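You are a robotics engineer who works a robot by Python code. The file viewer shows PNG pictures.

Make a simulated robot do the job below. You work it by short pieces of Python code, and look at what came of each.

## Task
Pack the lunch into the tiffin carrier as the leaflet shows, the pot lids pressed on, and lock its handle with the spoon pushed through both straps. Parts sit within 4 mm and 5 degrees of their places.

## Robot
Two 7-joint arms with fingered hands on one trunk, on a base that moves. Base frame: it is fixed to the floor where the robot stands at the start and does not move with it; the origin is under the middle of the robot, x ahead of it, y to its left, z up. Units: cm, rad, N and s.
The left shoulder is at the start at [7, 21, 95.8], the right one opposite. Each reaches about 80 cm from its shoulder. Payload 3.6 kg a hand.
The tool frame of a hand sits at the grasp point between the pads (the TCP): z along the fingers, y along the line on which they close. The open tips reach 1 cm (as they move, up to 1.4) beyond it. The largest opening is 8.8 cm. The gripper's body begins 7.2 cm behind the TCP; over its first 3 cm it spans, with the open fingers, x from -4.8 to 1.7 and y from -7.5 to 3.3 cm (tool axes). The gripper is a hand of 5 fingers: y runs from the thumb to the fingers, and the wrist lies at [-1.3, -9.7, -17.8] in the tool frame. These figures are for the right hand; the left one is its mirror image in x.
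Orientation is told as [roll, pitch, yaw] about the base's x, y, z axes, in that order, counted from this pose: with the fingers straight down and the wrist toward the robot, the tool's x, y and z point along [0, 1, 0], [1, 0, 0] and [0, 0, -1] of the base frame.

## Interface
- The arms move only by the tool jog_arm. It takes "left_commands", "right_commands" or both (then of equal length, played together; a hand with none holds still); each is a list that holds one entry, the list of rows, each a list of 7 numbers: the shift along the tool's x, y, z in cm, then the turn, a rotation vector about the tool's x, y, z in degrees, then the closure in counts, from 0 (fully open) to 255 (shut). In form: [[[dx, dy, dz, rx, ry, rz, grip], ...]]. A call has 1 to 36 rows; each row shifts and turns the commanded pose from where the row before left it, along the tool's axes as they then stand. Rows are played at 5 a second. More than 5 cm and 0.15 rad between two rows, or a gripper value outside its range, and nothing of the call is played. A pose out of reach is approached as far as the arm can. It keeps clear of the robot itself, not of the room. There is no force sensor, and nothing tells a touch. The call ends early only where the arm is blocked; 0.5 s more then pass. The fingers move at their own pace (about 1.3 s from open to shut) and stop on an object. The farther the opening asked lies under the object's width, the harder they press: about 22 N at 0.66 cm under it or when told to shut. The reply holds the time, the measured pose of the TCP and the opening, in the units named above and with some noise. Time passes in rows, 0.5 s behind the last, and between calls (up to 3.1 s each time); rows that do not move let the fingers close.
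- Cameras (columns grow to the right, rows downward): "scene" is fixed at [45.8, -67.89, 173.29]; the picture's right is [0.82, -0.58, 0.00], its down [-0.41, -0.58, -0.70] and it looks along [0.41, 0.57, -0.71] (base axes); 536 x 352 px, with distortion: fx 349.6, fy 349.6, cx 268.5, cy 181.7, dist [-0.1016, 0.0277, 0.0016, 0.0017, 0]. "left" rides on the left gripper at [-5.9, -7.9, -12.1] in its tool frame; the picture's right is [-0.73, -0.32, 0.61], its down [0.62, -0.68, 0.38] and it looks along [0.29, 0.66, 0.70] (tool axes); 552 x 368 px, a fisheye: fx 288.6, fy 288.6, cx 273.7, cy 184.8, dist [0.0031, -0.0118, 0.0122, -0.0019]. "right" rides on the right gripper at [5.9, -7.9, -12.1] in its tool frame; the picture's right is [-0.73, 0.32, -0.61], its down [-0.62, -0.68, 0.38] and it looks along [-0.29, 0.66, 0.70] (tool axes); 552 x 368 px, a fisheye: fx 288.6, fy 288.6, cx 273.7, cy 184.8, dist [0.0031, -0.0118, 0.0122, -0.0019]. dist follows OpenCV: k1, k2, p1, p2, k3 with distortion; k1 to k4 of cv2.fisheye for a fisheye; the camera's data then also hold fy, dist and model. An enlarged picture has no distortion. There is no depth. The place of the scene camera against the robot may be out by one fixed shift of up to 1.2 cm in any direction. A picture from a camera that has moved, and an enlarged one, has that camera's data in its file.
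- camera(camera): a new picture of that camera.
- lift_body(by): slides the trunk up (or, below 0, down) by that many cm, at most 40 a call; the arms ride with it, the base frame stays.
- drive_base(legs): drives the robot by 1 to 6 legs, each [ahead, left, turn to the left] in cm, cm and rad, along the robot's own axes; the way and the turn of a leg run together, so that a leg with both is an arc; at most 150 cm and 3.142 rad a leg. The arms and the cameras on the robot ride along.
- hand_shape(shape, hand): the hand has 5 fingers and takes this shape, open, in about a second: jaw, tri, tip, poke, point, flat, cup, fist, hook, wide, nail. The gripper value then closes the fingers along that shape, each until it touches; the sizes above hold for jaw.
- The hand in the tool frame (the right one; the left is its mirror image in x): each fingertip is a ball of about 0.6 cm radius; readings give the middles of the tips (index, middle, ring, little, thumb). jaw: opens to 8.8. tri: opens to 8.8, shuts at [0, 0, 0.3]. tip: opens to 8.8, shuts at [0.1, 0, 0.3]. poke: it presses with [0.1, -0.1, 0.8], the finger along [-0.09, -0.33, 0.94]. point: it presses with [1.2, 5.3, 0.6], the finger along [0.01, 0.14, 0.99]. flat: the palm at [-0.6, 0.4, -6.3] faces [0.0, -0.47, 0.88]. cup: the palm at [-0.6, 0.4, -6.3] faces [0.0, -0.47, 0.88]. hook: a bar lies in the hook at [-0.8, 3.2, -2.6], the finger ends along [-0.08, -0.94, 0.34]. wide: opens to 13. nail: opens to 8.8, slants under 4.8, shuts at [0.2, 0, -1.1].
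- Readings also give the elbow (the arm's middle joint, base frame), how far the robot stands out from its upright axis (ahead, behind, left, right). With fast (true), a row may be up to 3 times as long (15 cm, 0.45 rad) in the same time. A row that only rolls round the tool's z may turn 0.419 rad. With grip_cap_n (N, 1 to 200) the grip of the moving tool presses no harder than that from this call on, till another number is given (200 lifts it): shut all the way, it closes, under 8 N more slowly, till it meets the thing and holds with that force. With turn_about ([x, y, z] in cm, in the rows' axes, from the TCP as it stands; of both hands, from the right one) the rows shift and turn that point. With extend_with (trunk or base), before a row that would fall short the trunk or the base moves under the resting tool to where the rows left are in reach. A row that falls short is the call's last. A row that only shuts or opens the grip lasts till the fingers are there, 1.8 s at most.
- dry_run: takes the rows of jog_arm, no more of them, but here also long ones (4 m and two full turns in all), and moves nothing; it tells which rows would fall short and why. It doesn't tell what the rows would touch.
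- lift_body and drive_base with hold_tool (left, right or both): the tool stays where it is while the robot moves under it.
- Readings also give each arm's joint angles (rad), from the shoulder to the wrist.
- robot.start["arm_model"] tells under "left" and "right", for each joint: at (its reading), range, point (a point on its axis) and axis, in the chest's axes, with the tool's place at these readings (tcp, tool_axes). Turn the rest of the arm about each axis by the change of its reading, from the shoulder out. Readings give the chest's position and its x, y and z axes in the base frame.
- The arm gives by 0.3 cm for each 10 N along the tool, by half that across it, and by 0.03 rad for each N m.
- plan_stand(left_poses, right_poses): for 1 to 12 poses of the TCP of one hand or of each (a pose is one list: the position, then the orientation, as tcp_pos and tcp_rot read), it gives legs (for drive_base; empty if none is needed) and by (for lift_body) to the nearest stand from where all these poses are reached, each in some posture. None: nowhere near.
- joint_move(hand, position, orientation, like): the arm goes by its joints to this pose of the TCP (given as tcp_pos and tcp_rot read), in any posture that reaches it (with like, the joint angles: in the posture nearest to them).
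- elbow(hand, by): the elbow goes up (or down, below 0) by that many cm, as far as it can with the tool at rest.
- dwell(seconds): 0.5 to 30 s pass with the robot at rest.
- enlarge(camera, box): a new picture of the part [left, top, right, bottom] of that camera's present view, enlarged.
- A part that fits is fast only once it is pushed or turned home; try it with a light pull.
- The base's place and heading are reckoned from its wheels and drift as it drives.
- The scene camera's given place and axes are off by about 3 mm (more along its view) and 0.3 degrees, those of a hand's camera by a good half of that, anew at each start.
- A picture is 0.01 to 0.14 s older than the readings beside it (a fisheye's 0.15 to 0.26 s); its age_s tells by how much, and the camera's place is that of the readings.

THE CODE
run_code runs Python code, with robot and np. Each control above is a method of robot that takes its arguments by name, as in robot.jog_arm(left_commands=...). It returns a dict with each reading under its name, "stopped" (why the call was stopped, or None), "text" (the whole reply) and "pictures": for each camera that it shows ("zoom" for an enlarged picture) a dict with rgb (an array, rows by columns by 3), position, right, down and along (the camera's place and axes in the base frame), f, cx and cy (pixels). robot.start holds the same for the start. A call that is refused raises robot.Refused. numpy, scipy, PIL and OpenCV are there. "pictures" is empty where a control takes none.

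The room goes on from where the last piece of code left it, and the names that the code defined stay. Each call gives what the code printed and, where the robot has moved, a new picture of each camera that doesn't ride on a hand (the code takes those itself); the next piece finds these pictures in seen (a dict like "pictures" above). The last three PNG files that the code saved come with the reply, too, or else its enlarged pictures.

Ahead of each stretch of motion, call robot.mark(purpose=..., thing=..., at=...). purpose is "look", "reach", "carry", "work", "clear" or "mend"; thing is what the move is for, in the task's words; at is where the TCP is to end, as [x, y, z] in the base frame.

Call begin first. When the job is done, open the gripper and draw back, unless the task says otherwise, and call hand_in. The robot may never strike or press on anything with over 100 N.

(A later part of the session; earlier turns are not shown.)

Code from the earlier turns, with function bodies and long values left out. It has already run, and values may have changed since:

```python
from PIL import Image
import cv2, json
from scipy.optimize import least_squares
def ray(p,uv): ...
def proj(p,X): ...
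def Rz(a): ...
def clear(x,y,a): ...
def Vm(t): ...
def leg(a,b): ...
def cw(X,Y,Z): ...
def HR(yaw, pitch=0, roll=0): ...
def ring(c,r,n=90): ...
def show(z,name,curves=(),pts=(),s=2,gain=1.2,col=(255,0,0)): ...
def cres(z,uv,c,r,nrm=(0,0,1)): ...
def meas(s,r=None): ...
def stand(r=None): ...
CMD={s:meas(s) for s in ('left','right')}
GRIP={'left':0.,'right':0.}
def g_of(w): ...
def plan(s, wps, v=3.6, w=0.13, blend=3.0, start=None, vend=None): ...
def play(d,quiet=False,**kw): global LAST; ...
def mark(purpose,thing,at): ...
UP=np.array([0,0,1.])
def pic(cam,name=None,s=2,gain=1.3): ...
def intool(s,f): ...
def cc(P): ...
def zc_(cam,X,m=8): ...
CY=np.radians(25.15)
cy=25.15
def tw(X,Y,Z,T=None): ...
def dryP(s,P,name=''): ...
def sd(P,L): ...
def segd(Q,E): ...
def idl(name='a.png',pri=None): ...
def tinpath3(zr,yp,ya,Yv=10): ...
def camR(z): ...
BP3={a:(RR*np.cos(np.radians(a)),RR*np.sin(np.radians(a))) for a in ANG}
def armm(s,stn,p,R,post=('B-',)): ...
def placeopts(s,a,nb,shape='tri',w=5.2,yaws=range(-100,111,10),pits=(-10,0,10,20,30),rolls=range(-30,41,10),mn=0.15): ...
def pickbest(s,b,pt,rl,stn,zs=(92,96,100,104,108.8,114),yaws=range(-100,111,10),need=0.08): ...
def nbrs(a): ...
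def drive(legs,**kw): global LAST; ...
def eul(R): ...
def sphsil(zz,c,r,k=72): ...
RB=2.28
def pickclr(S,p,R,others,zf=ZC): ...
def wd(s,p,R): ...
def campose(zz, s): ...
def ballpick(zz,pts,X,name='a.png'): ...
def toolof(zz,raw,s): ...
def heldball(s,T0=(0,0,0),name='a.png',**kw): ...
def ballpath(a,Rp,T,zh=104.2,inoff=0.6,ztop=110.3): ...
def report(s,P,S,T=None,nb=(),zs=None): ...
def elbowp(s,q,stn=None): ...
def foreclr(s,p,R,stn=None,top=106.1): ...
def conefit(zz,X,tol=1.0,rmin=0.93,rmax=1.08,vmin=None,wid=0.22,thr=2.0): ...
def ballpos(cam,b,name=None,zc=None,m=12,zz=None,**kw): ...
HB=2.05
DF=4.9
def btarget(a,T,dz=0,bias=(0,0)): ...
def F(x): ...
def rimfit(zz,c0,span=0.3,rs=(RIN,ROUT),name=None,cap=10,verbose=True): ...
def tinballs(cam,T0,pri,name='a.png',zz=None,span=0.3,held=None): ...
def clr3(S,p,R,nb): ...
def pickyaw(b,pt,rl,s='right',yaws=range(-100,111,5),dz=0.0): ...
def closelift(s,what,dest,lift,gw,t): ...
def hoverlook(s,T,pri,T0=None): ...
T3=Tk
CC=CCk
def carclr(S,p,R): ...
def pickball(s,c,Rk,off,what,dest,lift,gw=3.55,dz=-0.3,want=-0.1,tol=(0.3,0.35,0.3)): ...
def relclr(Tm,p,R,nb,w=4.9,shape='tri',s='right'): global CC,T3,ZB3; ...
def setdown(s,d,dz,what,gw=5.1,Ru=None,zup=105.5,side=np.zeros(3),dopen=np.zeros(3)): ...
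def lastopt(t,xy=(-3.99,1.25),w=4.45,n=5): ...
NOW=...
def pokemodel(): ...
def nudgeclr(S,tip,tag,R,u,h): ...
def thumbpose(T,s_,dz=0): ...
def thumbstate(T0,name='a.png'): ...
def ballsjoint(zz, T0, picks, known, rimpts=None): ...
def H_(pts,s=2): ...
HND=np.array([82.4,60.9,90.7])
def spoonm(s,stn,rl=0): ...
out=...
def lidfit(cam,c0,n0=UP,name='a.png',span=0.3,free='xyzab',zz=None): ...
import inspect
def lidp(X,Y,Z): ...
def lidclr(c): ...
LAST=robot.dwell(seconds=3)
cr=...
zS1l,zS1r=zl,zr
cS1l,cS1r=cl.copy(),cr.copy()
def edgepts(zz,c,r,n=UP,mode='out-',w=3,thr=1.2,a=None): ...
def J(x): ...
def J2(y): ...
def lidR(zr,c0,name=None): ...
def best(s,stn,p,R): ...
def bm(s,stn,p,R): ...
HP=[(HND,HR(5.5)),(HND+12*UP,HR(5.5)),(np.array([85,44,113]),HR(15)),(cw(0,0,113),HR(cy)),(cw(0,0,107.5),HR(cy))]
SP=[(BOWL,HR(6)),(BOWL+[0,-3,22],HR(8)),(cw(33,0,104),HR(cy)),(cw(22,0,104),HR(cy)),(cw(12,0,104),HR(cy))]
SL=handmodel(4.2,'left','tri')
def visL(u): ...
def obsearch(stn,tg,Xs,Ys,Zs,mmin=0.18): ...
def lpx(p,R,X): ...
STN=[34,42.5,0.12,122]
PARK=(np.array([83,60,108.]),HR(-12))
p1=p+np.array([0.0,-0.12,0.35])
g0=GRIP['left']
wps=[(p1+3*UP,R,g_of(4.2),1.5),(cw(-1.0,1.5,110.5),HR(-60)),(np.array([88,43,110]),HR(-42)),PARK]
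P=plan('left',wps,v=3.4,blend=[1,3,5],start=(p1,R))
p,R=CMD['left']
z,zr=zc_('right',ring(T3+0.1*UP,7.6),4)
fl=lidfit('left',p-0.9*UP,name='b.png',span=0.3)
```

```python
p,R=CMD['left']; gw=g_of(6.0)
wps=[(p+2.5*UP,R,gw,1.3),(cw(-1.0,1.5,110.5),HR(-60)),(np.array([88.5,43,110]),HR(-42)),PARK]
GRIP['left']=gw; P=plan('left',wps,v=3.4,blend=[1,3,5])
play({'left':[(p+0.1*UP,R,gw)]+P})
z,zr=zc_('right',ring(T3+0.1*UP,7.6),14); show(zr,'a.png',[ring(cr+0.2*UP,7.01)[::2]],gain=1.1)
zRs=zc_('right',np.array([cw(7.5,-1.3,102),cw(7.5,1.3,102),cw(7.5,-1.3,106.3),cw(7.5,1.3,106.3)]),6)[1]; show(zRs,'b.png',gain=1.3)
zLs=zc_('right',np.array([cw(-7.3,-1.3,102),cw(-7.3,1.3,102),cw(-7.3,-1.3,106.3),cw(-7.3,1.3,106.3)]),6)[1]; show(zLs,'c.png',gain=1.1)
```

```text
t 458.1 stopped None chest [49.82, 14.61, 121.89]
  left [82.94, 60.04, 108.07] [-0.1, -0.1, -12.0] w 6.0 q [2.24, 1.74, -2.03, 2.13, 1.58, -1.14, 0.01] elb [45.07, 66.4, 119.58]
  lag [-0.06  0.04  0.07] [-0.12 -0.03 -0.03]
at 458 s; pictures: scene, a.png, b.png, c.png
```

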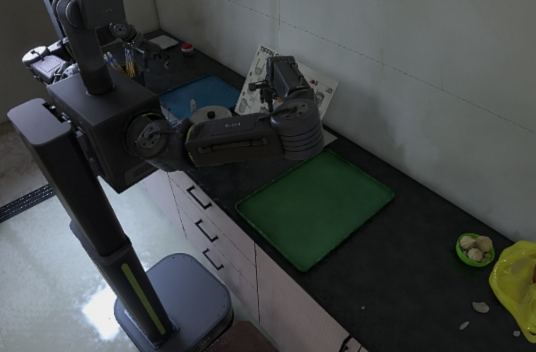

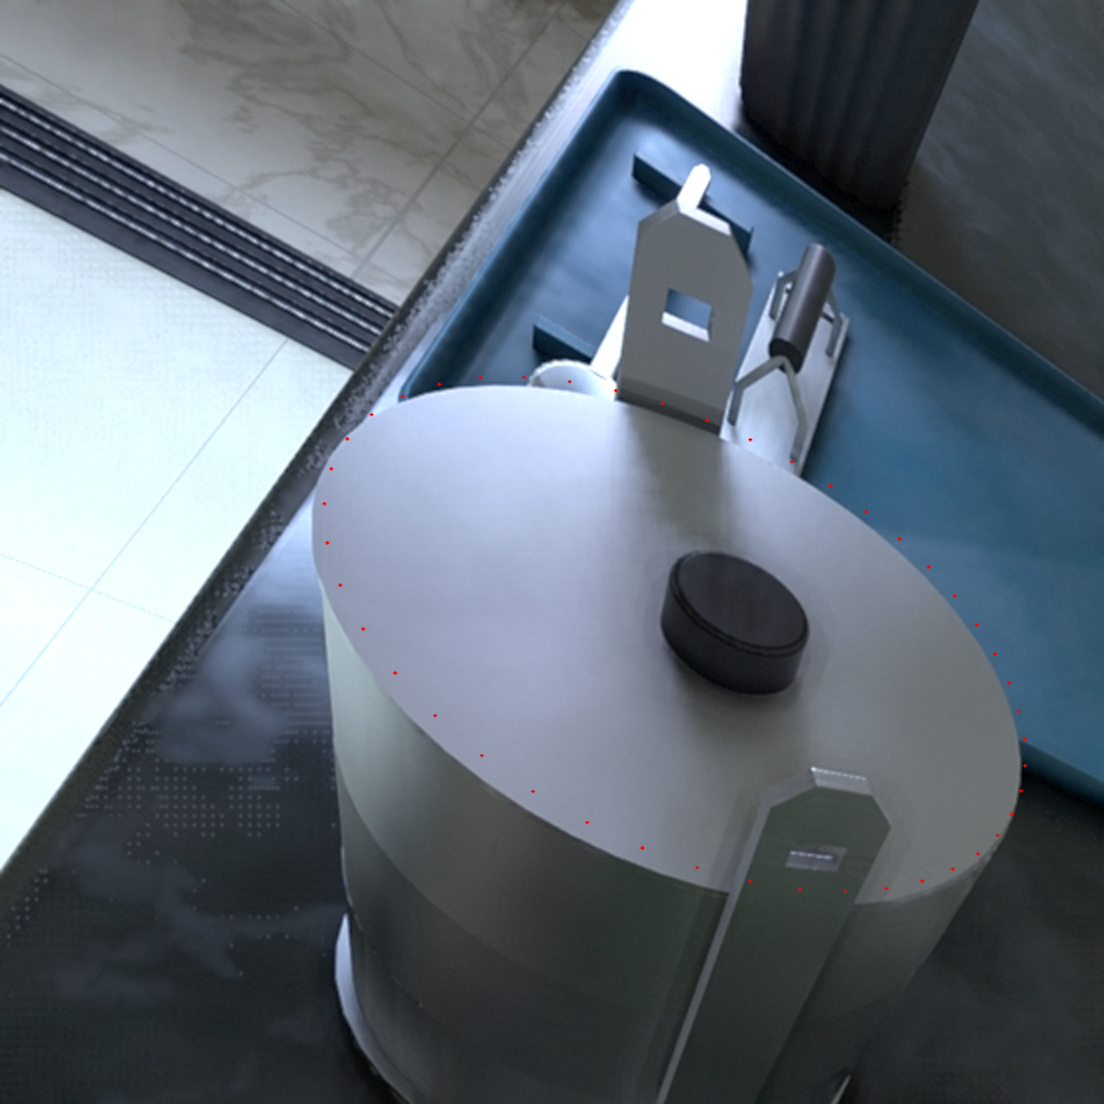

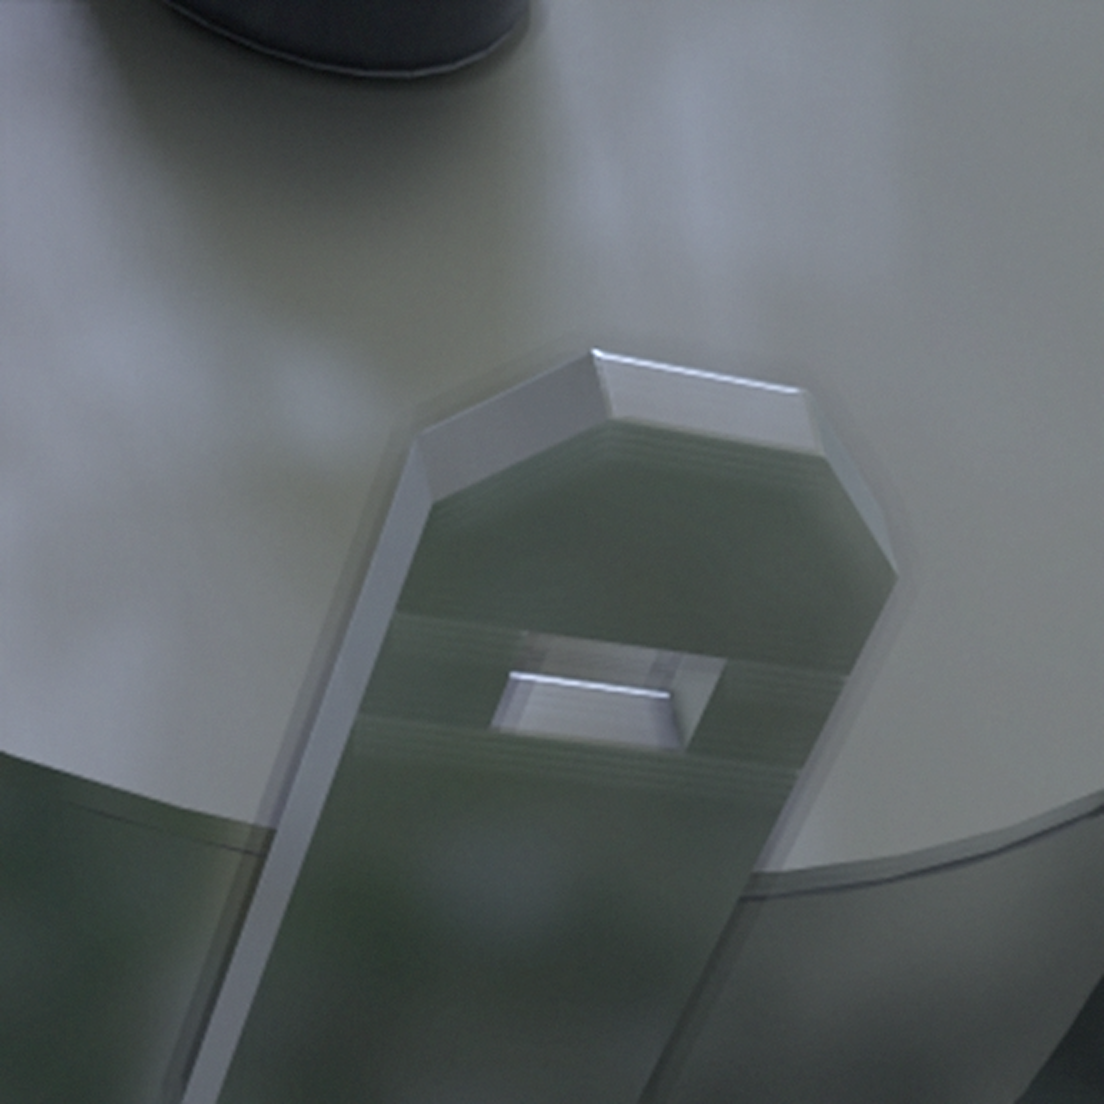

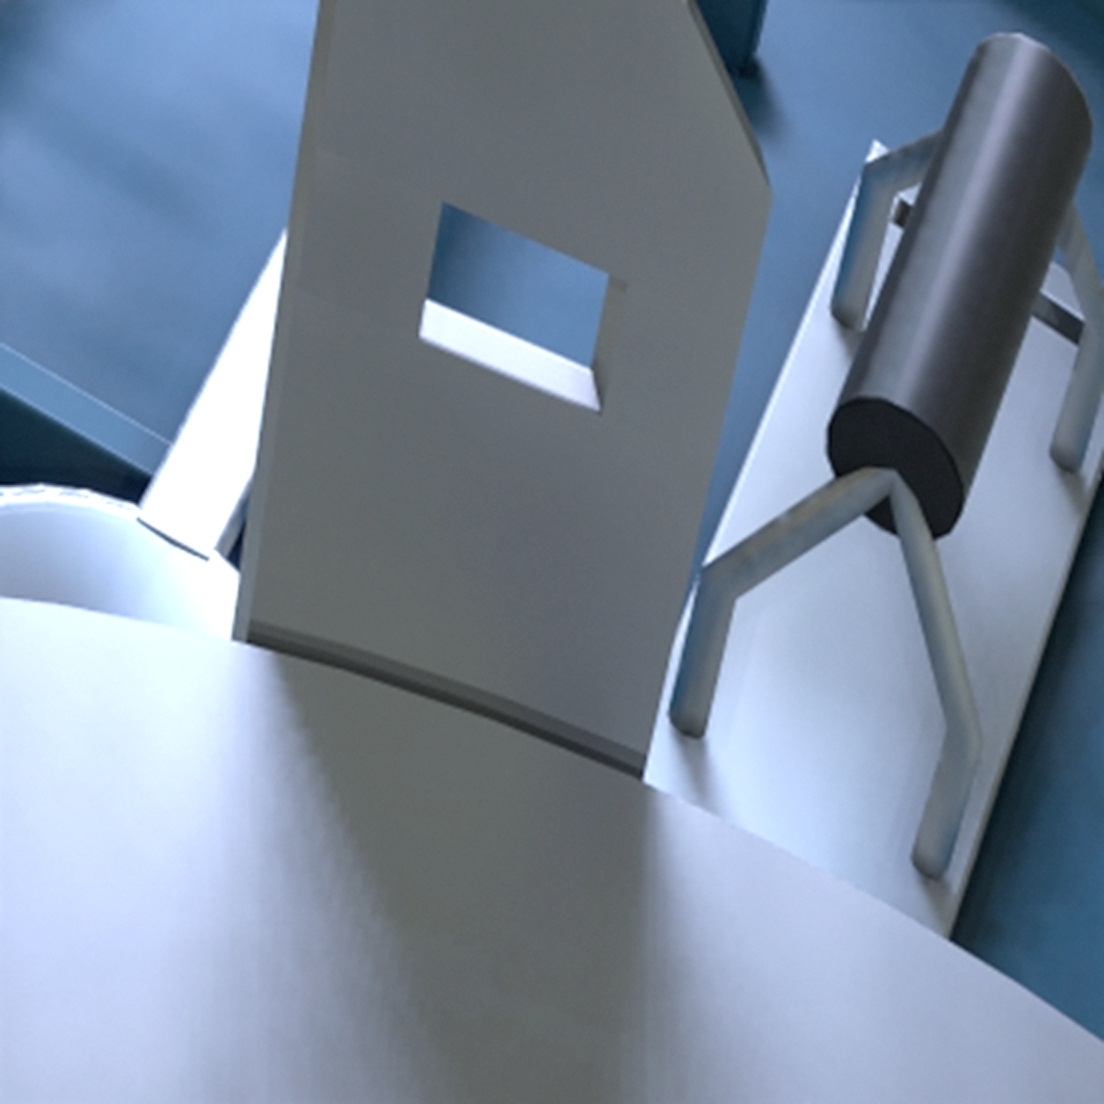

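```python
def crop(z,box,name,k=4,gain=1.3,curves=(),pts=()):
    # box in 2x coords; writes a k-times picture and returns mapper
    x0,y0,x1,y1=[int(v/2) for v in box]; im=np.clip((z['rgb'][y0:y1,x0:x1]/255.)**0.8*gain*255,0,255).astype(np.uint8)
    im=cv2.resize(im,None,fx=k,fy=k,interpolation=cv2.INTER_CUBIC)
    for X in pts:
        u=(proj(z,X)-[x0,y0]+0.5)*k-0.5; cv2.circle(im,(int(round(u[0])),int(round(u[1]))),2,(255,0,0),-1)
    Image.fromarray(im).save(name)
    return lambda P:(np.array(P,float)+0.5)/k-0.5+[x0,y0]
mA=crop(zS1l,(170,100,370,280),'a.png',10,1.5); mB=crop(zS1l,(530,640,790,810),'b.png',8,1.6); mC=crop(zr,(600,180,780,360),'c.png',10,1.2); zrL=zr
```

```text
at 458 s; pictures: a.png, b.png, c.png
```

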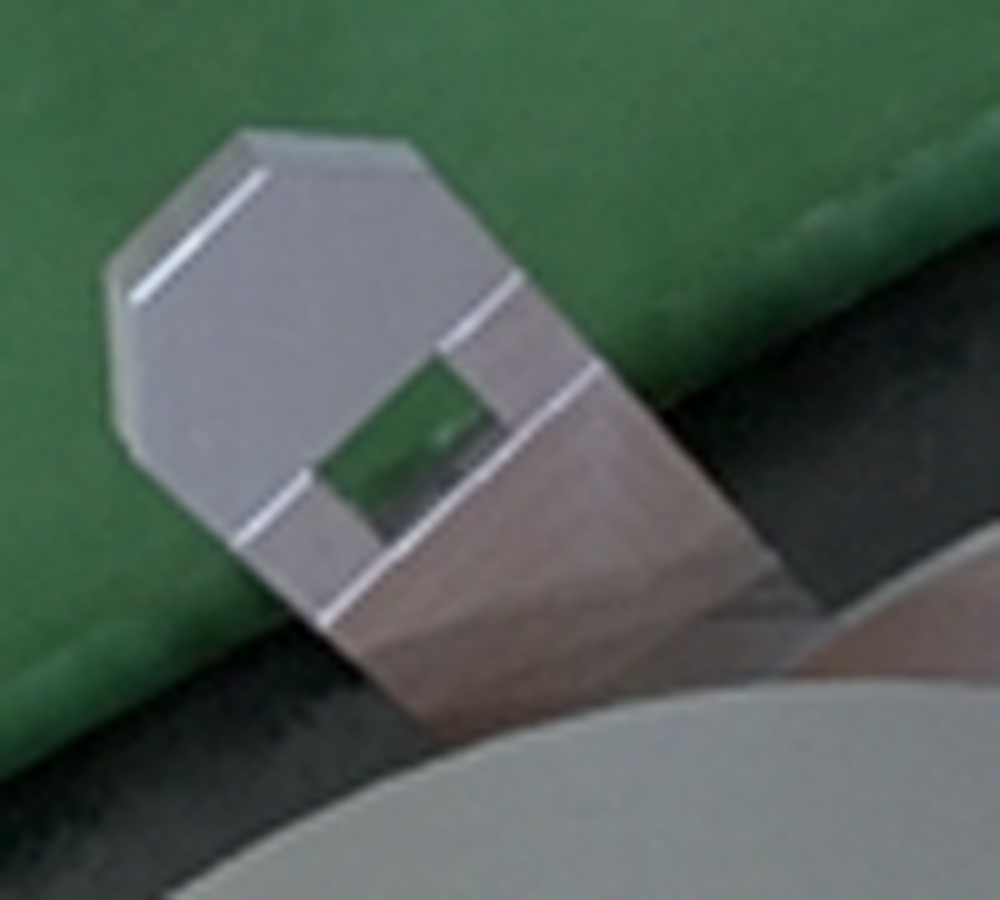

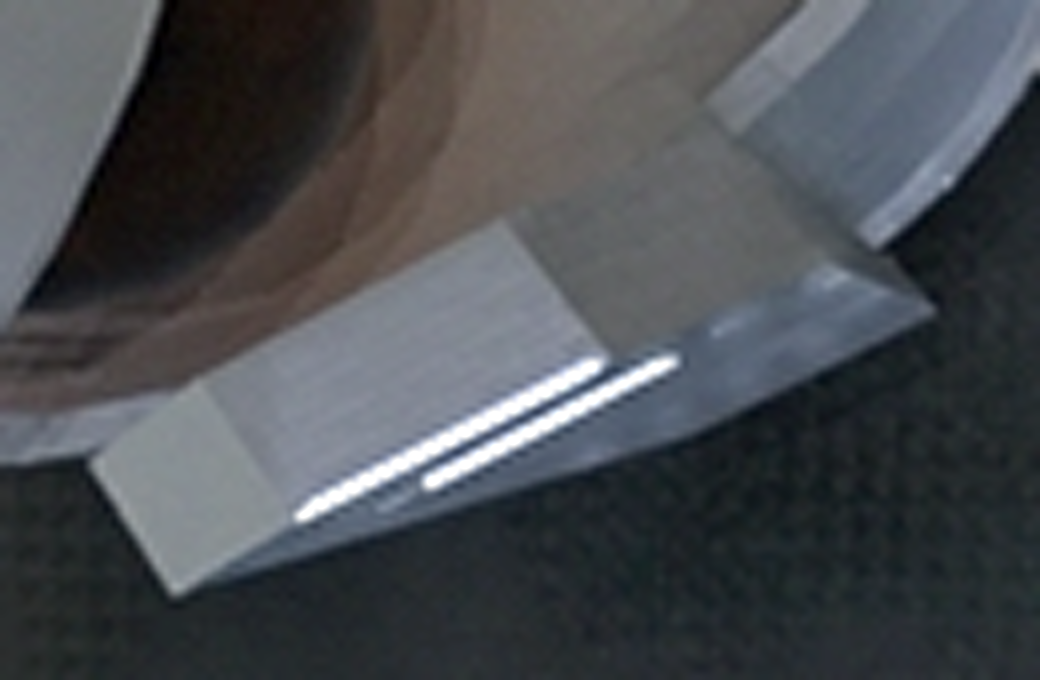

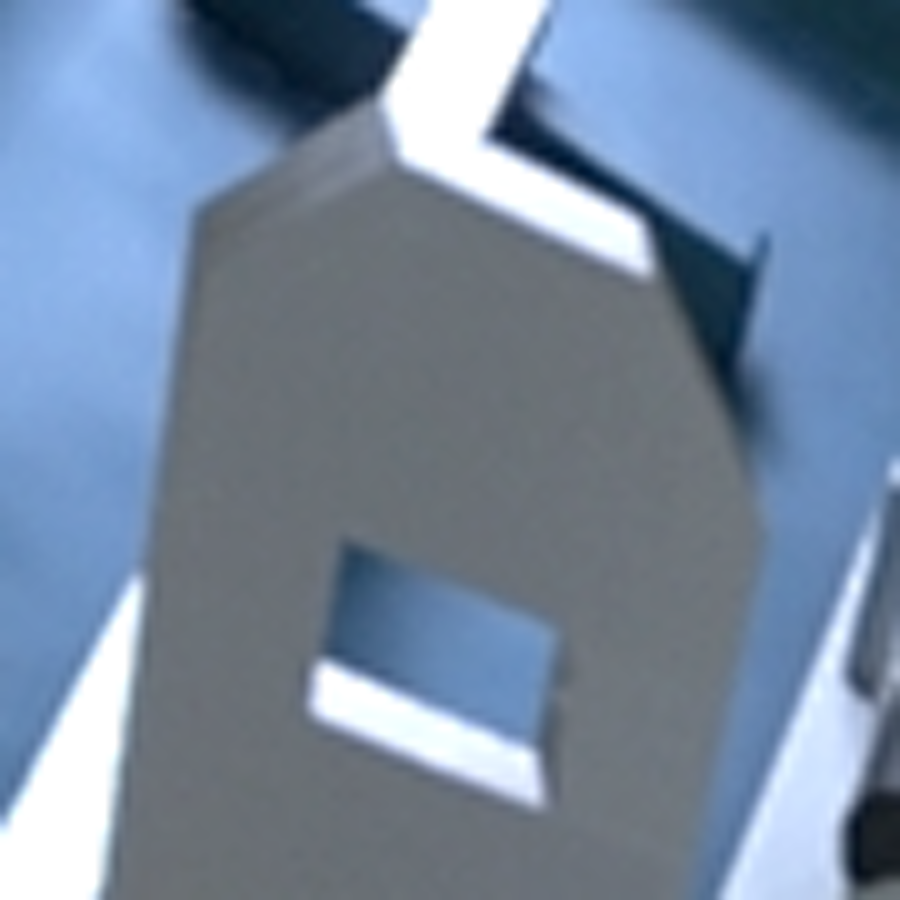

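```python
def spt(G_,key):
    s,f,k,ys=key; a,t,w,wt,hc,hw,h1,h2=G_
    X=s*(a+(t if f=='o' else 0)); Y,Z={'T':(wt,0),'S':(w,-hc),'Ht':(hw,-h1),'Hb':(hw,-h2),'Et':(w,-h1),'Eb':(w,-h2)}[k]
    return np.array([X,ys*Y/2,Z])
def fr2w(F,P): # F=(x,y,ztop,yaw); P carrier axes
    P=np.atleast_2d(P); return np.array(F[:3])+np.c_[P[:,1],-P[:,0],P[:,2]]@Rz(F[3]).T
def w2fr(F,P):
    d=(np.atleast_2d(P)-np.array(F[:3]))@Rz(F[3]); return np.c_[-d[:,1],d[:,0],d[:,2]]
obsL=[(k,mA(u)) for k,u in [((1,'o','T',-1),(243,130)),((1,'o','T',1),(105,266)),((1,'i','T',-1),(268,170)),((1,'i','T',1),(130,305)),((1,'o','S',-1),(408,143)),((1,'i','Ht',-1),(438,352)),((1,'i','Ht',1),(313,470)),((1,'i','Hb',-1),(512,437)),((1,'i','Hb',1),(388,550)),((1,'i','Et',-1),(523,272)),((1,'i','Et',1),(235,545)),((1,'i','Eb',-1),(600,364)),((1,'i','Eb',1),(321,628))]]
obsL+=[(k,mB(u)) for k,u in [((-1,'i','T',1),(197,380)),((-1,'i','T',-1),(503,219)),((-1,'o','T',-1),(610,360)),((-1,'o','T',1),(293,522)),((-1,'i','S',1),(88,463)),((-1,'o','S',1),(176,600)),((-1,'i','S',-1),(703,112))]]
obsC=[(k,mC(u)) for k,u in [((-1,'i','T',-1),(400,165)),((-1,'i','T',1),(652,279)),((-1,'o','T',1),(642,213)),((-1,'o','T',-1),(381,97)),((-1,'o','S',-1),(194,211)),((-1,'i','S',1),(768,537))]]
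obsR=[(k,H_(u)) for k,u in [((1,'i','T',-1),(592,350)),((1,'i','T',1),(803,391)),((1,'o','T',-1),(611,419)),((1,'o','T',1),(825,457)),((1,'o','S',-1),(433,503)),((1,'i','S',-1),(415,435)),((1,'o','S',1),(897,574)),((1,'o','Ht',-1),(525,631)),((1,'o','Ht',1),(727,660)),((1,'o','Hb',-1),(492,727)),((1,'o','Hb',1),(686,750)),((1,'i','Hb',1),(670,693))]]
obsLs=[(k,H_(u)) for k,u in [((-1,'i','Ht',-1),(443,203)),((-1,'i','Ht',1),(627,281)),((-1,'i','Hb',-1),(419,337)),((-1,'i','Hb',1),(601,410)),((-1,'o','Hb',1),(592,368)),((-1,'i','S',1),(770,188))]]
lt=H_([(400,402),(450,389),(500,386),(560,391),(360,423),(325,467),(312,520),(319,575),(345,635),(400,706),(500,788),(600,846),(700,886),(890,900),(950,881),(1000,840),(1021,765),(1005,690),(950,600),(880,530),(810,482),(760,455)])
def ores(z,obs,G_,F,w=1): return w*(proj(z,fr2w(F,np.array([spt(G_,k) for k,u in obs]))).reshape(-1,2)-np.array([u for k,u in obs]).reshape(-1,2)).ravel()
def JS(x):
    G_=x[:8]; FL=x[8:12]; FR=x[12:16]; rim=x[16:19]; lid=x[19:22]
    return np.r_[ores(zS1l,obsL,G_,FL),ores(zrL,obsC,G_,FR),ores(zRs,obsR,G_,FR,0.5),ores(zLs,obsLs,G_,FR,0.4),cres(zrL,lt,fr2w(FR,lid)[0],7.01),
      (fr2w(FL,rim)[0]-cS1l)/0.05*0.4,(fr2w(FR,rim)[0]-cS1r)/0.12*0.4,(FL[3]-FR[3])/0.006*0.4,(lid[2]-rim[2]-0.2)/0.04*0.4]
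x0=np.r_[7.23,0.4,2.2,1.0,0.8,1.0,1.8,2.4,CC[0],CC[1],106.1,CY,CC[0],CC[1],106.1,CY,0,0,-4.5,0,0,-4.3]
o=least_squares(JS,x0,loss='soft_l1',f_scale=0.6); x=o.x; sd=np.sqrt(np.diag(np.linalg.inv(o.jac.T@o.jac)))*0.4
np.set_printoptions(precision=3)
print('G',x[:8],sd[:8]); print('FL',x[8:11],np.degrees(x[11]),'FR',x[12:15],np.degrees(x[15])); print('rim',x[16:19],'lid',x[19:22],sd[19:22],o.fun.std()); print(o.fun.round(1))
SG=x[:8].copy(); FL=x[8:12].copy(); FR=x[12:16].copy()
```

```text
G [7.285 0.397 2.194 0.997 0.795 0.963 1.655 2.477] [0.036 0.005 0.013 0.008 0.009 0.008 0.012 0.015]
FL [ 87.48   26.085 106.34 ] 25.538565633196697 FR [ 87.602  26.286 105.987] 25.385476523154097
rim [-0.191  0.245 -4.654] lid [ 0.138  0.134 -4.407] [0.11  0.036 0.083] 0.484242458309888
[-0.1  0.4  0.2  0.1 -0.  -0.2  0.1 -0.2  0.   0.2  0.   0.1 -0.1  0.2  0.4 -0.2  0.5  0.  -0.2  0.2 -0.2  0.2 -0.3 -0.4 -0.6 -0.6  0.3 -0.1 -0.5  0.2 -0.3
  0.2  0.1 -0.1  0.3 -0.3 -0.3 -0.9  0.9  2.7 -0.2 -0.4  0.5  0.7 -0.1  1.   0.2 -0.1 -0.  -0.4 -0.  -0.7  0.   0.   1.  -0.2 -0.6 -0.1 -0.3 -0.1  0.  -0.1
  0.7 -0.2  0.2  0.5  0.7  0.1  0.  -0.1 -0.7  0.4 -0.4  0.7 -0.1 -0.7 -0.4 -0.3  0.   0.4  0.  -0.3  0.1  0.4 -0.3 -0.6  0.2  1.5  0.  -0.  -0.2 -0.5  0.2
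 -0.1 -0.   0.2  0.5  0.2 -0.8 -0.5  0.5  0.1  0.2  0.3 -0.6 -0.2  0.6  1.1  0.4 -0.1  0.1  0.1  0.9 -0.1 -0.3 -0.1  0.2  0.5]
at 458 s; pictures: none, as the robot has not moved
```

```python
v=np.r_[(CC-np.array(zrL['position']))[:2],0]; v/=np.linalg.norm(v); nl=np.array([-v[1],v[0],0])
C0=np.r_[FR[:2],0]
def silpts(sg,r=7.01):
    o_=np.array(zrL['position']); D=np.linalg.norm((C0-o_)[:2]); b=np.arccos(r/D); u=-v*np.cos(b)+sg*nl*np.sin(b)
    return C0+r*u
zA=zc_('right',np.array([silpts(1)+z_*UP for z_ in (84.6,102)]),6)[1]; zB=zc_('right',np.array([silpts(-1)+z_*UP for z_ in (84.6,102)]),6)[1]
for zz,sg,nm in ((zA,1,'a.png'),(zB,-1,'b.png')):
    show(zz,nm,[np.array([silpts(sg)+z_*UP for z_ in np.arange(85.5,101.6,0.8)])],gain=1.7)
show(fl['z'],'c.png',gain=1.5)
```

```text
at 458 s; pictures: a.png, b.png, c.png
```

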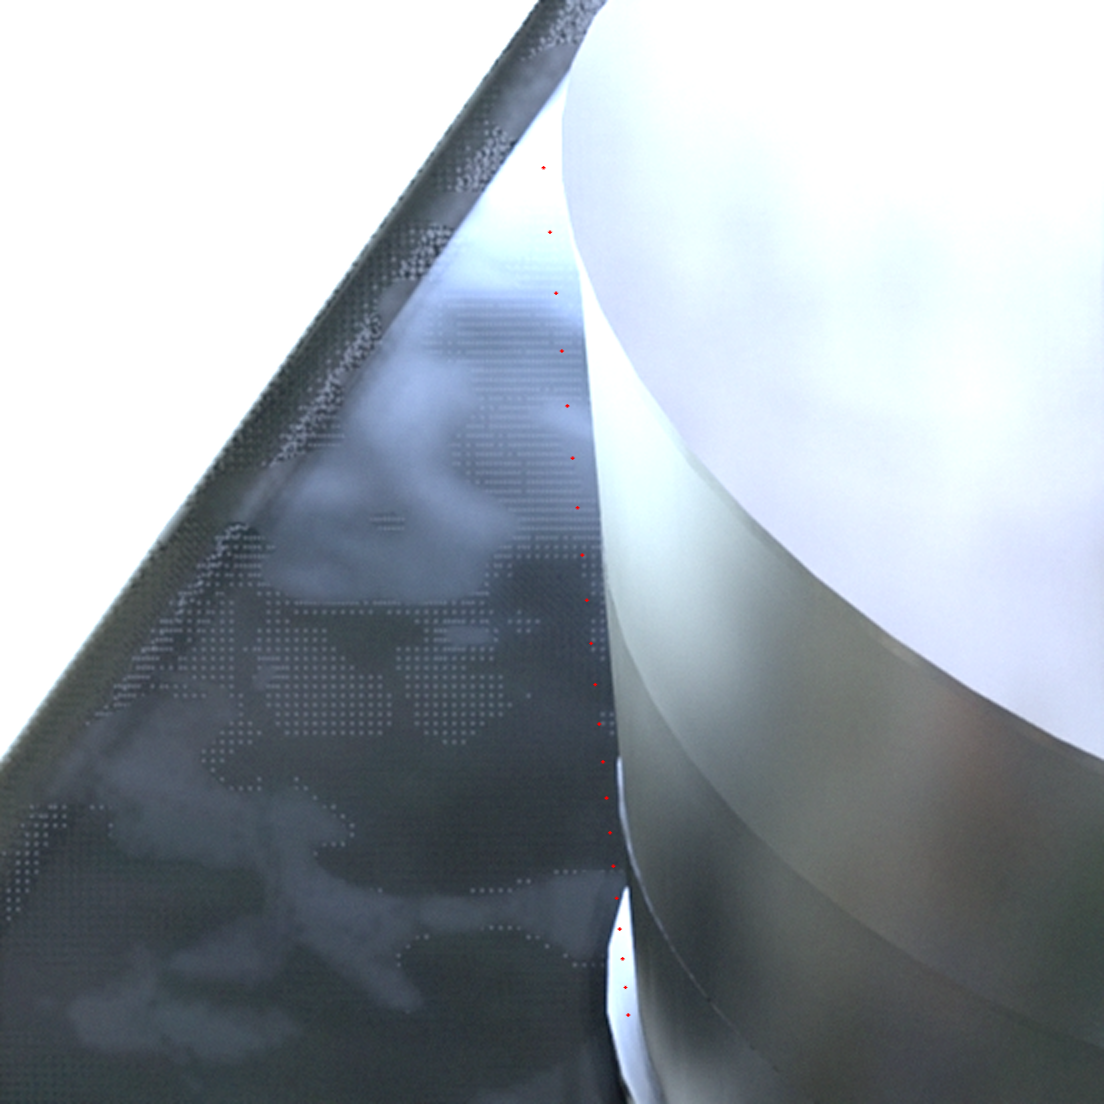

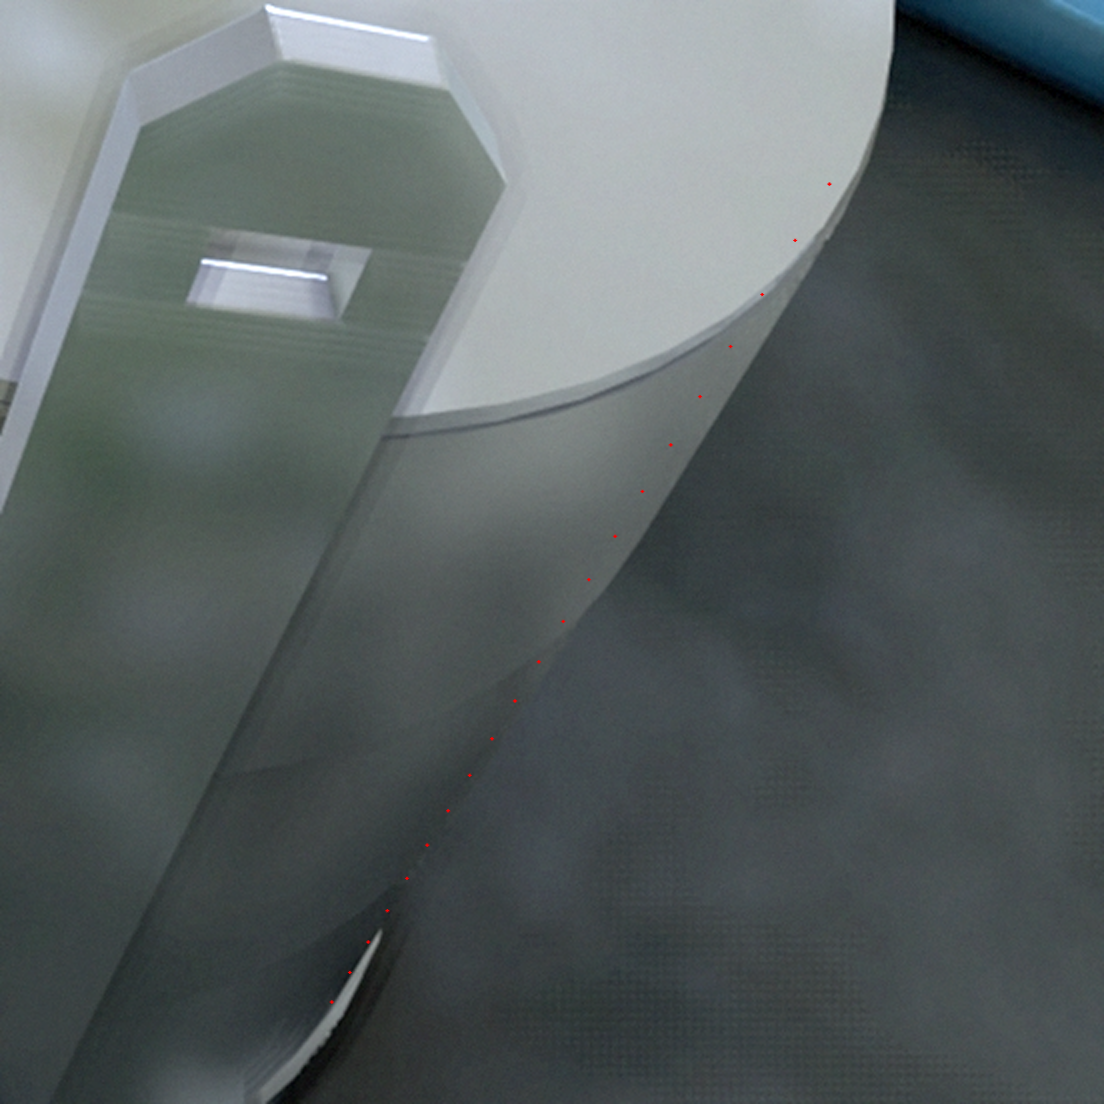

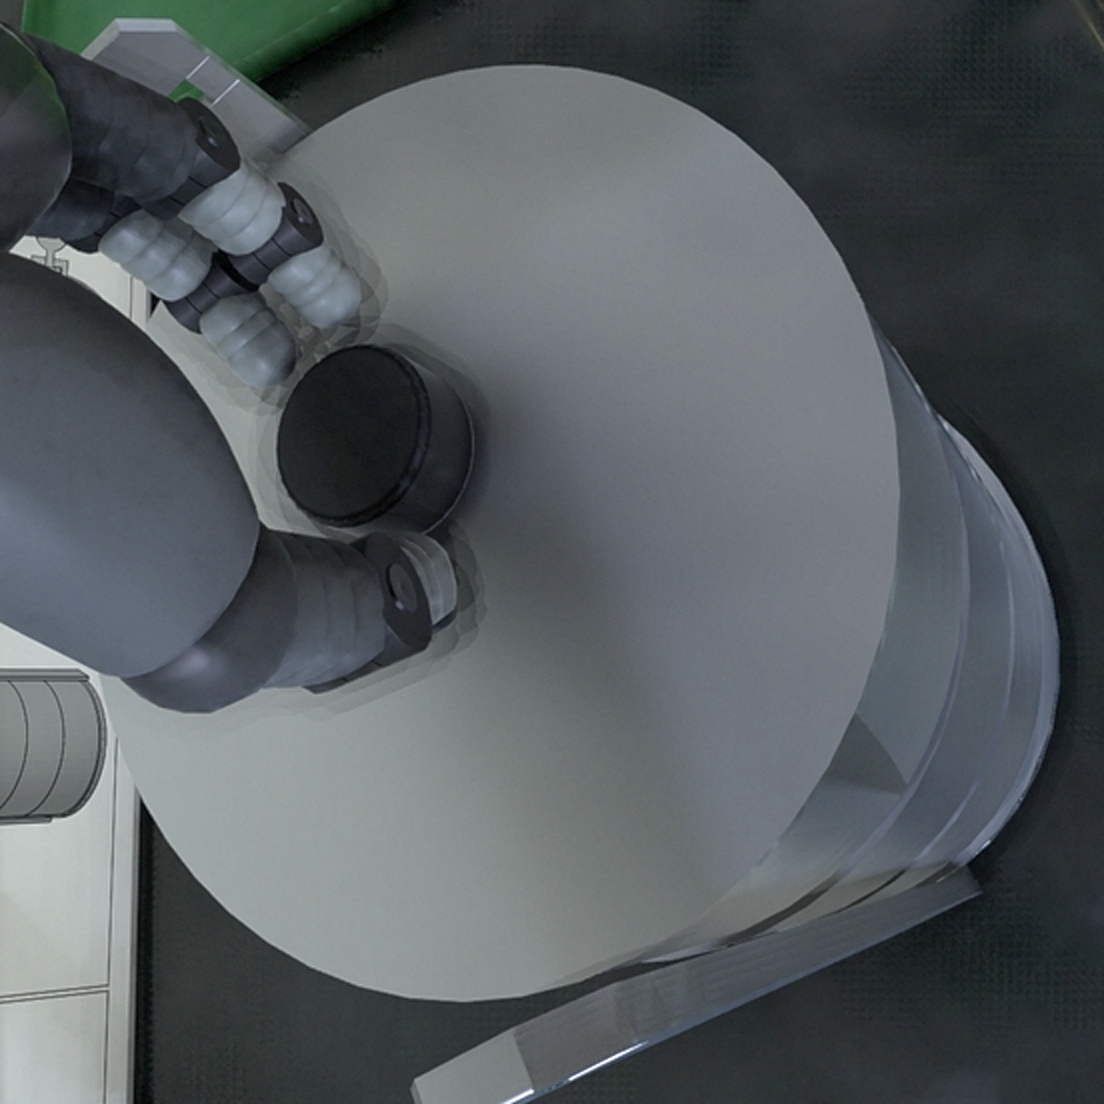

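```python
zLd=fl['z']
mA=crop(zLd,(60,0,330,190),'a.png',8,1.6); mB=crop(zLd,(400,920,760,1104),'b.png',6,2.0)
def perp(z,uv,r,sg):
    # offset of a vertical cylinder of radius r along nl from silhouette pixels
    o_=np.array(z['position']); d=ray(z,H_(uv)); d=d[:,:2]/np.linalg.norm(d[:,:2],axis=1)[:,None]; n_=np.c_[-d[:,1],d[:,0]]*sg
    return (((o_[:2]-C0[:2])*n_).sum(1)-r)*sg
print('dir',cc(CC+nl))
for nm,l,r_ in (('lid',[(562,135)],[(848,205)]),('tin3',[(583,300),(594,430),(604,560)],[(800,282),(700,440),(620,572)]),('tin2',[(609,620),(614,690),(618,745)],[(560,652),(510,730),(470,797)]),('tin1',[(623,830),(627,880)],[(430,862),(400,905)]),('base',[(607,980)],[(352,995)])):
    a_=perp(zA,l,7.01,1); b_=perp(zB,r_,7.01,-1); print(nm,a_,b_,'offset %.2f radius %.2f'%((a_.mean()+b_.mean())/2,7.01+(a_.mean()-b_.mean())/2))
print({k:np.round(v,2) for k,v in NOW.items()}); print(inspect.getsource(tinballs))
```

```text
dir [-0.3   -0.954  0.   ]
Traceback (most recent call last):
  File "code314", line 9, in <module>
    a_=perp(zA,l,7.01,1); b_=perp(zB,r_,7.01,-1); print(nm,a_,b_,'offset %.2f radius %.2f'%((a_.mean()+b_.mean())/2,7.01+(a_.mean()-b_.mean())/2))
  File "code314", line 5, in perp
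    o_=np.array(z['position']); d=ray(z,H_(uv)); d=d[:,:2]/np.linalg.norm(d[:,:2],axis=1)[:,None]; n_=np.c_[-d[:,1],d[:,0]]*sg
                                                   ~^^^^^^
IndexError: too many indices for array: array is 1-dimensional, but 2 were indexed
at 458 s; pictures: a.png, b.png
```

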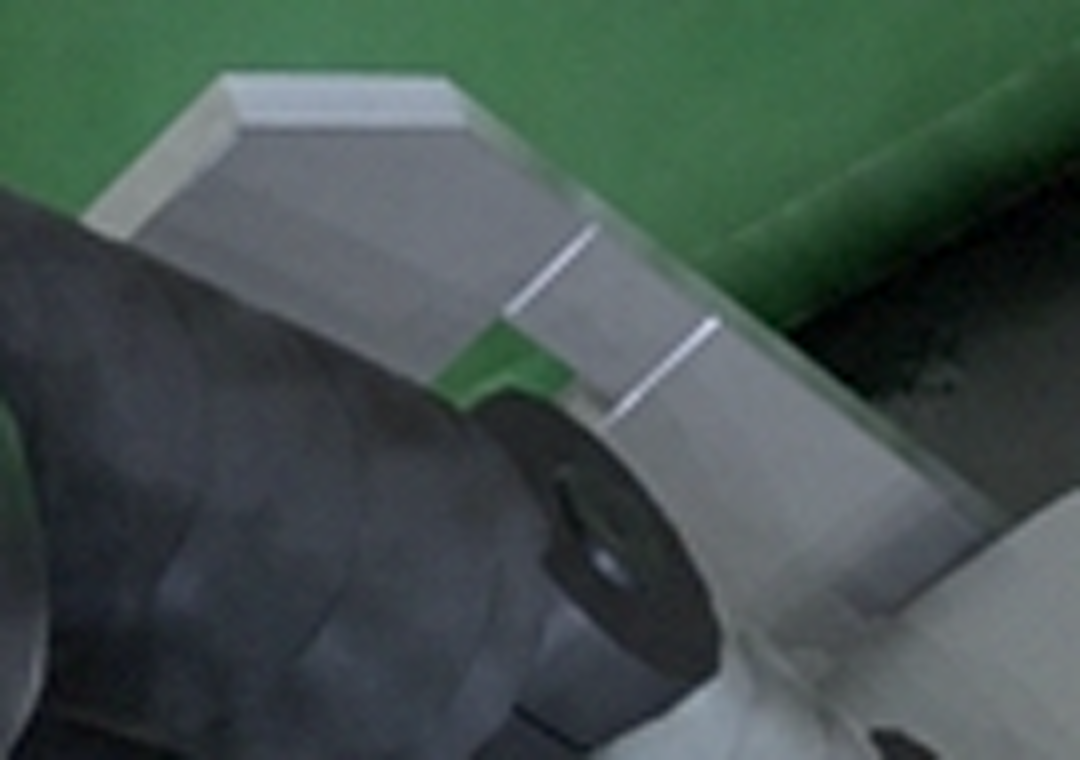

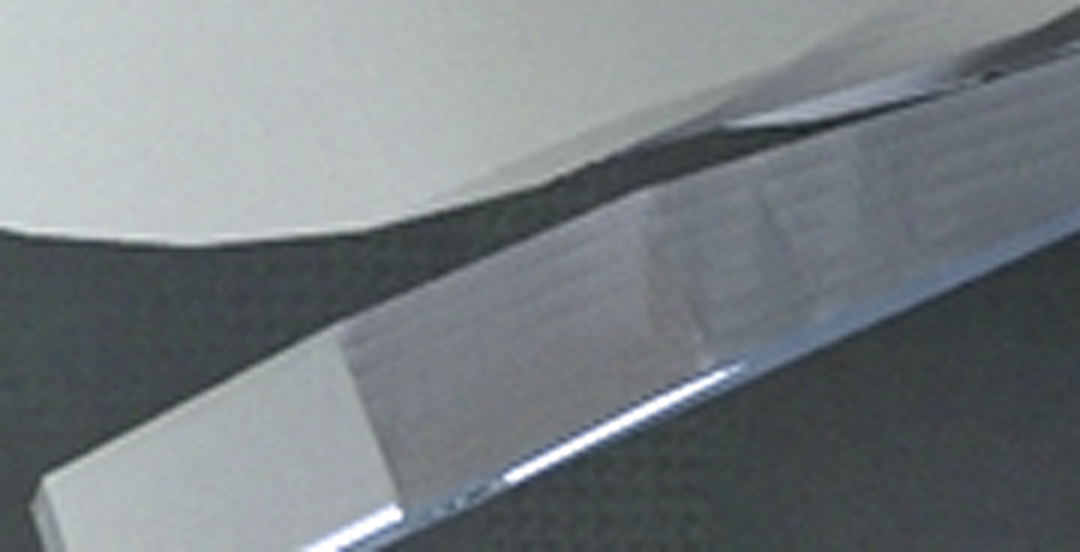

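```python
def perp(z,uv,r,sg):
    o_=np.array(z['position']); d=ray(z,H_(uv)).reshape(-1,3); d=d[:,:2]/np.linalg.norm(d[:,:2],axis=1)[:,None]; n_=np.c_[-d[:,1],d[:,0]]*sg
    return -(((o_[:2]-C0[:2])*n_).sum(1)-r)*sg
for nm,l,r_ in (('lid',[(562,135)],[(848,205)]),('tin3',[(583,300),(594,430),(604,560)],[(800,282),(700,440),(620,572)]),('tin2',[(609,620),(614,690),(618,745)],[(560,652),(510,730),(470,797)]),('tin1',[(623,830),(627,880)],[(430,862),(400,905)]),('base',[(607,980)],[(352,995)])):
    a_=perp(zA,l,7.01,1); b_=perp(zB,r_,7.01,-1); print(nm,a_,b_,'offset %.2f radius %.2f'%((a_.mean()+b_.mean())/2,7.01-(a_.mean()-b_.mean())/2))
ob=[(k,mA(u)) for k,u in [((1,'o','T',-1),(224,72)),((1,'i','T',-1),(243,127)),((1,'o','S',-1),(445,76)),((1,'i','S',-1),(470,127)),((1,'i','Et',-1),(598,226)),((1,'i','Ht',-1),(503,317)),((1,'i','Eb',-1),(720,317)),((1,'i','Hb',-1),(612,420))]]
ob+=[(k,mB(u)) for k,u in [((-1,'i','T',1),(46,479)),((-1,'i','T',-1),(336,326)),((-1,'o','T',-1),(403,516)),((-1,'i','S',-1),(640,190)),((-1,'i','S',1),(30,505))]]
o=least_squares(lambda F:ores(zLd,ob,SG,F),FL,loss='soft_l1',f_scale=0.6); print(o.x,np.degrees(o.x[3]),o.fun.round(1)); print('lid in frame',w2fr(o.x,fl['c']))
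o=least_squares(lambda x:ores(zLd,ob,np.r_[x[4],SG[1:]],x[:4]),np.r_[FL,SG[0]],loss='soft_l1',f_scale=0.6); print(o.x,o.fun.std()); print('lid in frame',w2fr(o.x[:4],fl['c']))
print({k:np.round(v,2) for k,v in NOW.items()})
```

```text
lid [0.158] [0.217] offset 0.19 radius 7.04
tin3 [0.204 0.201 0.188] [0.215 0.199 0.212] offset 0.20 radius 7.02
tin2 [0.185 0.174 0.165] [0.129 0.112 0.122] offset 0.15 radius 6.98
tin1 [0.138 0.131] [0.121 0.089] offset 0.12 radius 7.00
base [-0.19] [0.157] offset -0.02 radius 7.18
[ 87.349  26.334 106.257   0.445] 25.52461174817117 [ 0.2  0.6  0.2 -0.2 -0.1  0.4 -0.5  0.  -0.2 -0.  -0.  -0.1 -0.9 -0.4  1.1 -2.4  0.3 -0.3 -0.6  0.3  0.3 -0.6 -1.   0.8  1.1  0.2]
lid in frame [[ 0.05   0.122 -4.447]]
[ 87.214  26.415 106.421   0.446   7.162] 0.560315112148974
lid in frame [[ 0.181  0.209 -4.611]]
{18: array([4.12, 1.38]), 90: array([0.11, 4.06]), 306: array([ 2.58, -3.33]), 234: array([-2.48, -3.38]), 162: array([-3.88,  1.31])}
at 458 s; pictures: none, as the robot has not moved
```

```python
print(BP3,RB)
for a in NOW: 
    e=NOW[a]-BP3[a]; print(a,e.round(2),'in frame',(e+[0.1,0.18]).round(2),np.linalg.norm(e+[0.1,0.18]).round(2))
# the balls as the left camera saw them just before the lid went on
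for nm,zz,T in (('left',zS1l,cS1l),('right',zS1r,cS1r)):
    for a in ((306,234) if nm=='left' else (234,)):
        b=tw(*NOW[a],T[2]-DF+HB,T)
        try:
            n,al,uv,e=conefit(zz,b); c2=zz['position']+n*(b[2]-zz['position'][2])/n[2]; c=zz['position']+n*RB/np.sin(al)
            print(nm,a,((cc(c2)-cc(T))[:2]-BP3[a]).round(2),((cc(c)-cc(T))[:2]-BP3[a]).round(2),len(uv),round(e,2))
        except Exception as ex: print(ex)
print(out)
```

```text
{90: (np.float64(2.541142108230758e-16), np.float64(4.15)), 162: (np.float64(-3.9468845426248875), np.float64(1.2824205266560322)), 234: (np.float64(-2.4393087970137644), np.float64(-3.357420526656032)), 306: (np.float64(2.439308797013763), np.float64(-3.357420526656033)), 18: (np.float64(3.9468845426248875), np.float64(1.2824205266560318))} 2.28
18 [0.17 0.1 ] in frame [0.27 0.28] 0.39
90 [ 0.11 -0.09] in frame [0.21 0.09] 0.23
306 [0.14 0.02] in frame [0.24 0.2 ] 0.32
234 [-0.04 -0.02] in frame [0.06 0.16] 0.17
162 [0.06 0.02] in frame [0.16 0.2 ] 0.26
left 306 [0.14 0.05] [0.22 0.04] 46 0.34
left 234 [0.13 0.1 ] [-0.19  0.19] 42 0.72
right 234 [ 0.01 -0.08] [ 1.21 -0.27] 19 1.04
{162: array([-3.867,  1.205]), 90: array([0.141, 4.098]), 234: array([-2.572, -3.252])}
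at 458 s; pictures: none, as the robot has not moved
```

```python
b0=np.array(LAST['robot x, y, heading'],float); b1=np.array(STN[:3],float)
def pre(P): return np.r_[b0[:2]+Rz(b0[2]-b1[2])[:2,:2]@(np.array(P[:2])-b1[:2]),P[2]]
pp=pre(cw(0,0,113.5)); Rp=HR(cy+np.degrees(b0[2]-b1[2])); L=leg(b0,b1); print(pp,L,bm('right',stand(),pp,Rp))
for t in np.linspace(0,1,6):
    a=b0[2]+L[2]*t; q=b0[:2]+Rz(b0[2])[:2,:2]@Vm(L[2]*t+1e-9)@np.array(L[:2])*t
    W=lambda P:np.r_[q+Rz(a-b0[2])[:2,:2]@(np.array(P[:2])-b0[:2]),P[2]]
    print(q.round(1),np.round(clear(q[0],q[1],a),1),W(pp).round(1),W(CMD['left'][0]).round(1))
P=plan('right',[(pp,Rp,g_of(4.6))])
if dryP('right',P):
    mark('reach','handle',HND)
    play({'right':P})
    drive([L])
    for s in ('left','right'): CMD[s]=meas(s)
    print(LAST['text'])
    pic('right','a.png'); pic('left','b.png')
```

```text
[104.08    3.197 113.5  ] [-10.887372550319347, 29.59995791208665, -0.08000000000000002] 0.38499260756746834
[49.5 15. ] [4.1 3.7] [104.1   3.2 113.5] [ 83.  60. 108.]
[46.2 20.4] [6.9 9.6] [100.6   7.7 113.5] [ 80.4  64.9 108. ]
[43.  25.9] [ 9.6 15.5] [ 97.2  12.3 113.5] [ 78.   69.7 108. ]
[39.9 31.4] [12.3 21.3] [ 93.9  16.9 113.5] [ 75.6  74.7 108. ]
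[36.9 36.9] [14.8 27.2] [ 90.7  21.6 113.5] [ 73.3  79.6 108. ]
[34.  42.5] [17.3 33.1] [ 87.5  26.3 113.5] [ 71.   84.7 108. ]
dry  every row is in reach
t 460.3 stopped None chest [49.9, 14.64, 122.1]
  right [103.94, 3.24, 113.61] [0.0, -0.1, 29.8] w 4.54 q [2.29, 1.06, -2.13, 2.03, 1.52, -0.97, 0.68] elb [79.38, -26.78, 132.19]
  lag [-0.14  0.04  0.11] [ 0.03 -0.05  0.06]
clock: 462.9 None [49.46 15.02  0.2 ] [34.27, 42.25, 0.109]
left cmd [ 83.  60. 108.] meas [ 71.58  84.55 107.98]
right cmd [104.08    3.197 113.5  ] meas [ 87.27  26.18 113.62]
clock: 462.9
left_tcp_pos: [71.58, 84.55, 107.98]
left_tcp_rot: [-0.003, -0.001, -0.303]
left_grip_width: 6.0
left_shape: tri
left_fingertips: [[-0.73, 3.62, 0.44], [0.65, 3.53, 0.23], [2.13, -0.58, -4.57], [3.0, -0.59, -5.21], [0.01, -3.71, 0.3]]
left_joint angles: [2.269, 1.738, -2.068, 2.124, 1.58, -1.143, 0.003]
left_elbow: [34.65, 94.47, 119.32]
right_tcp_pos: [87.27, 26.18, 113.62]
right_tcp_rot: [-0.001, -0.002, 0.43]
right_grip_width: 4.55
right_shape: tri
right_fingertips: [[0.72, 2.84, 0.27], [-0.72, 2.85, 0.26], [-2.12, -0.58, -4.7], [-2.99, -0.84, -5.15], [-0.04, -2.93, 0.26]]
right_joint angles: [2.293, 1.059, -2.128, 2.032, 1.518, -0.97, 0.677]
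right_elbow: [59.91, -1.87, 132.24]
trunk travel left (down, up): [-75.7, 18.3]
robot x, y, heading: [34.27, 42.25, 0.109]
stands out: [56.7, 26.7, 58.3, 53.9]
chest position: [34.37, 42.5, 122.1]
chest axes: [[0.9942, 0.1076, -0.0015], [-0.1076, 0.9942, -0.0014], [0.0013, 0.0015, 1.0]]
at 463 s; pictures: scene, a.png, b.png
```

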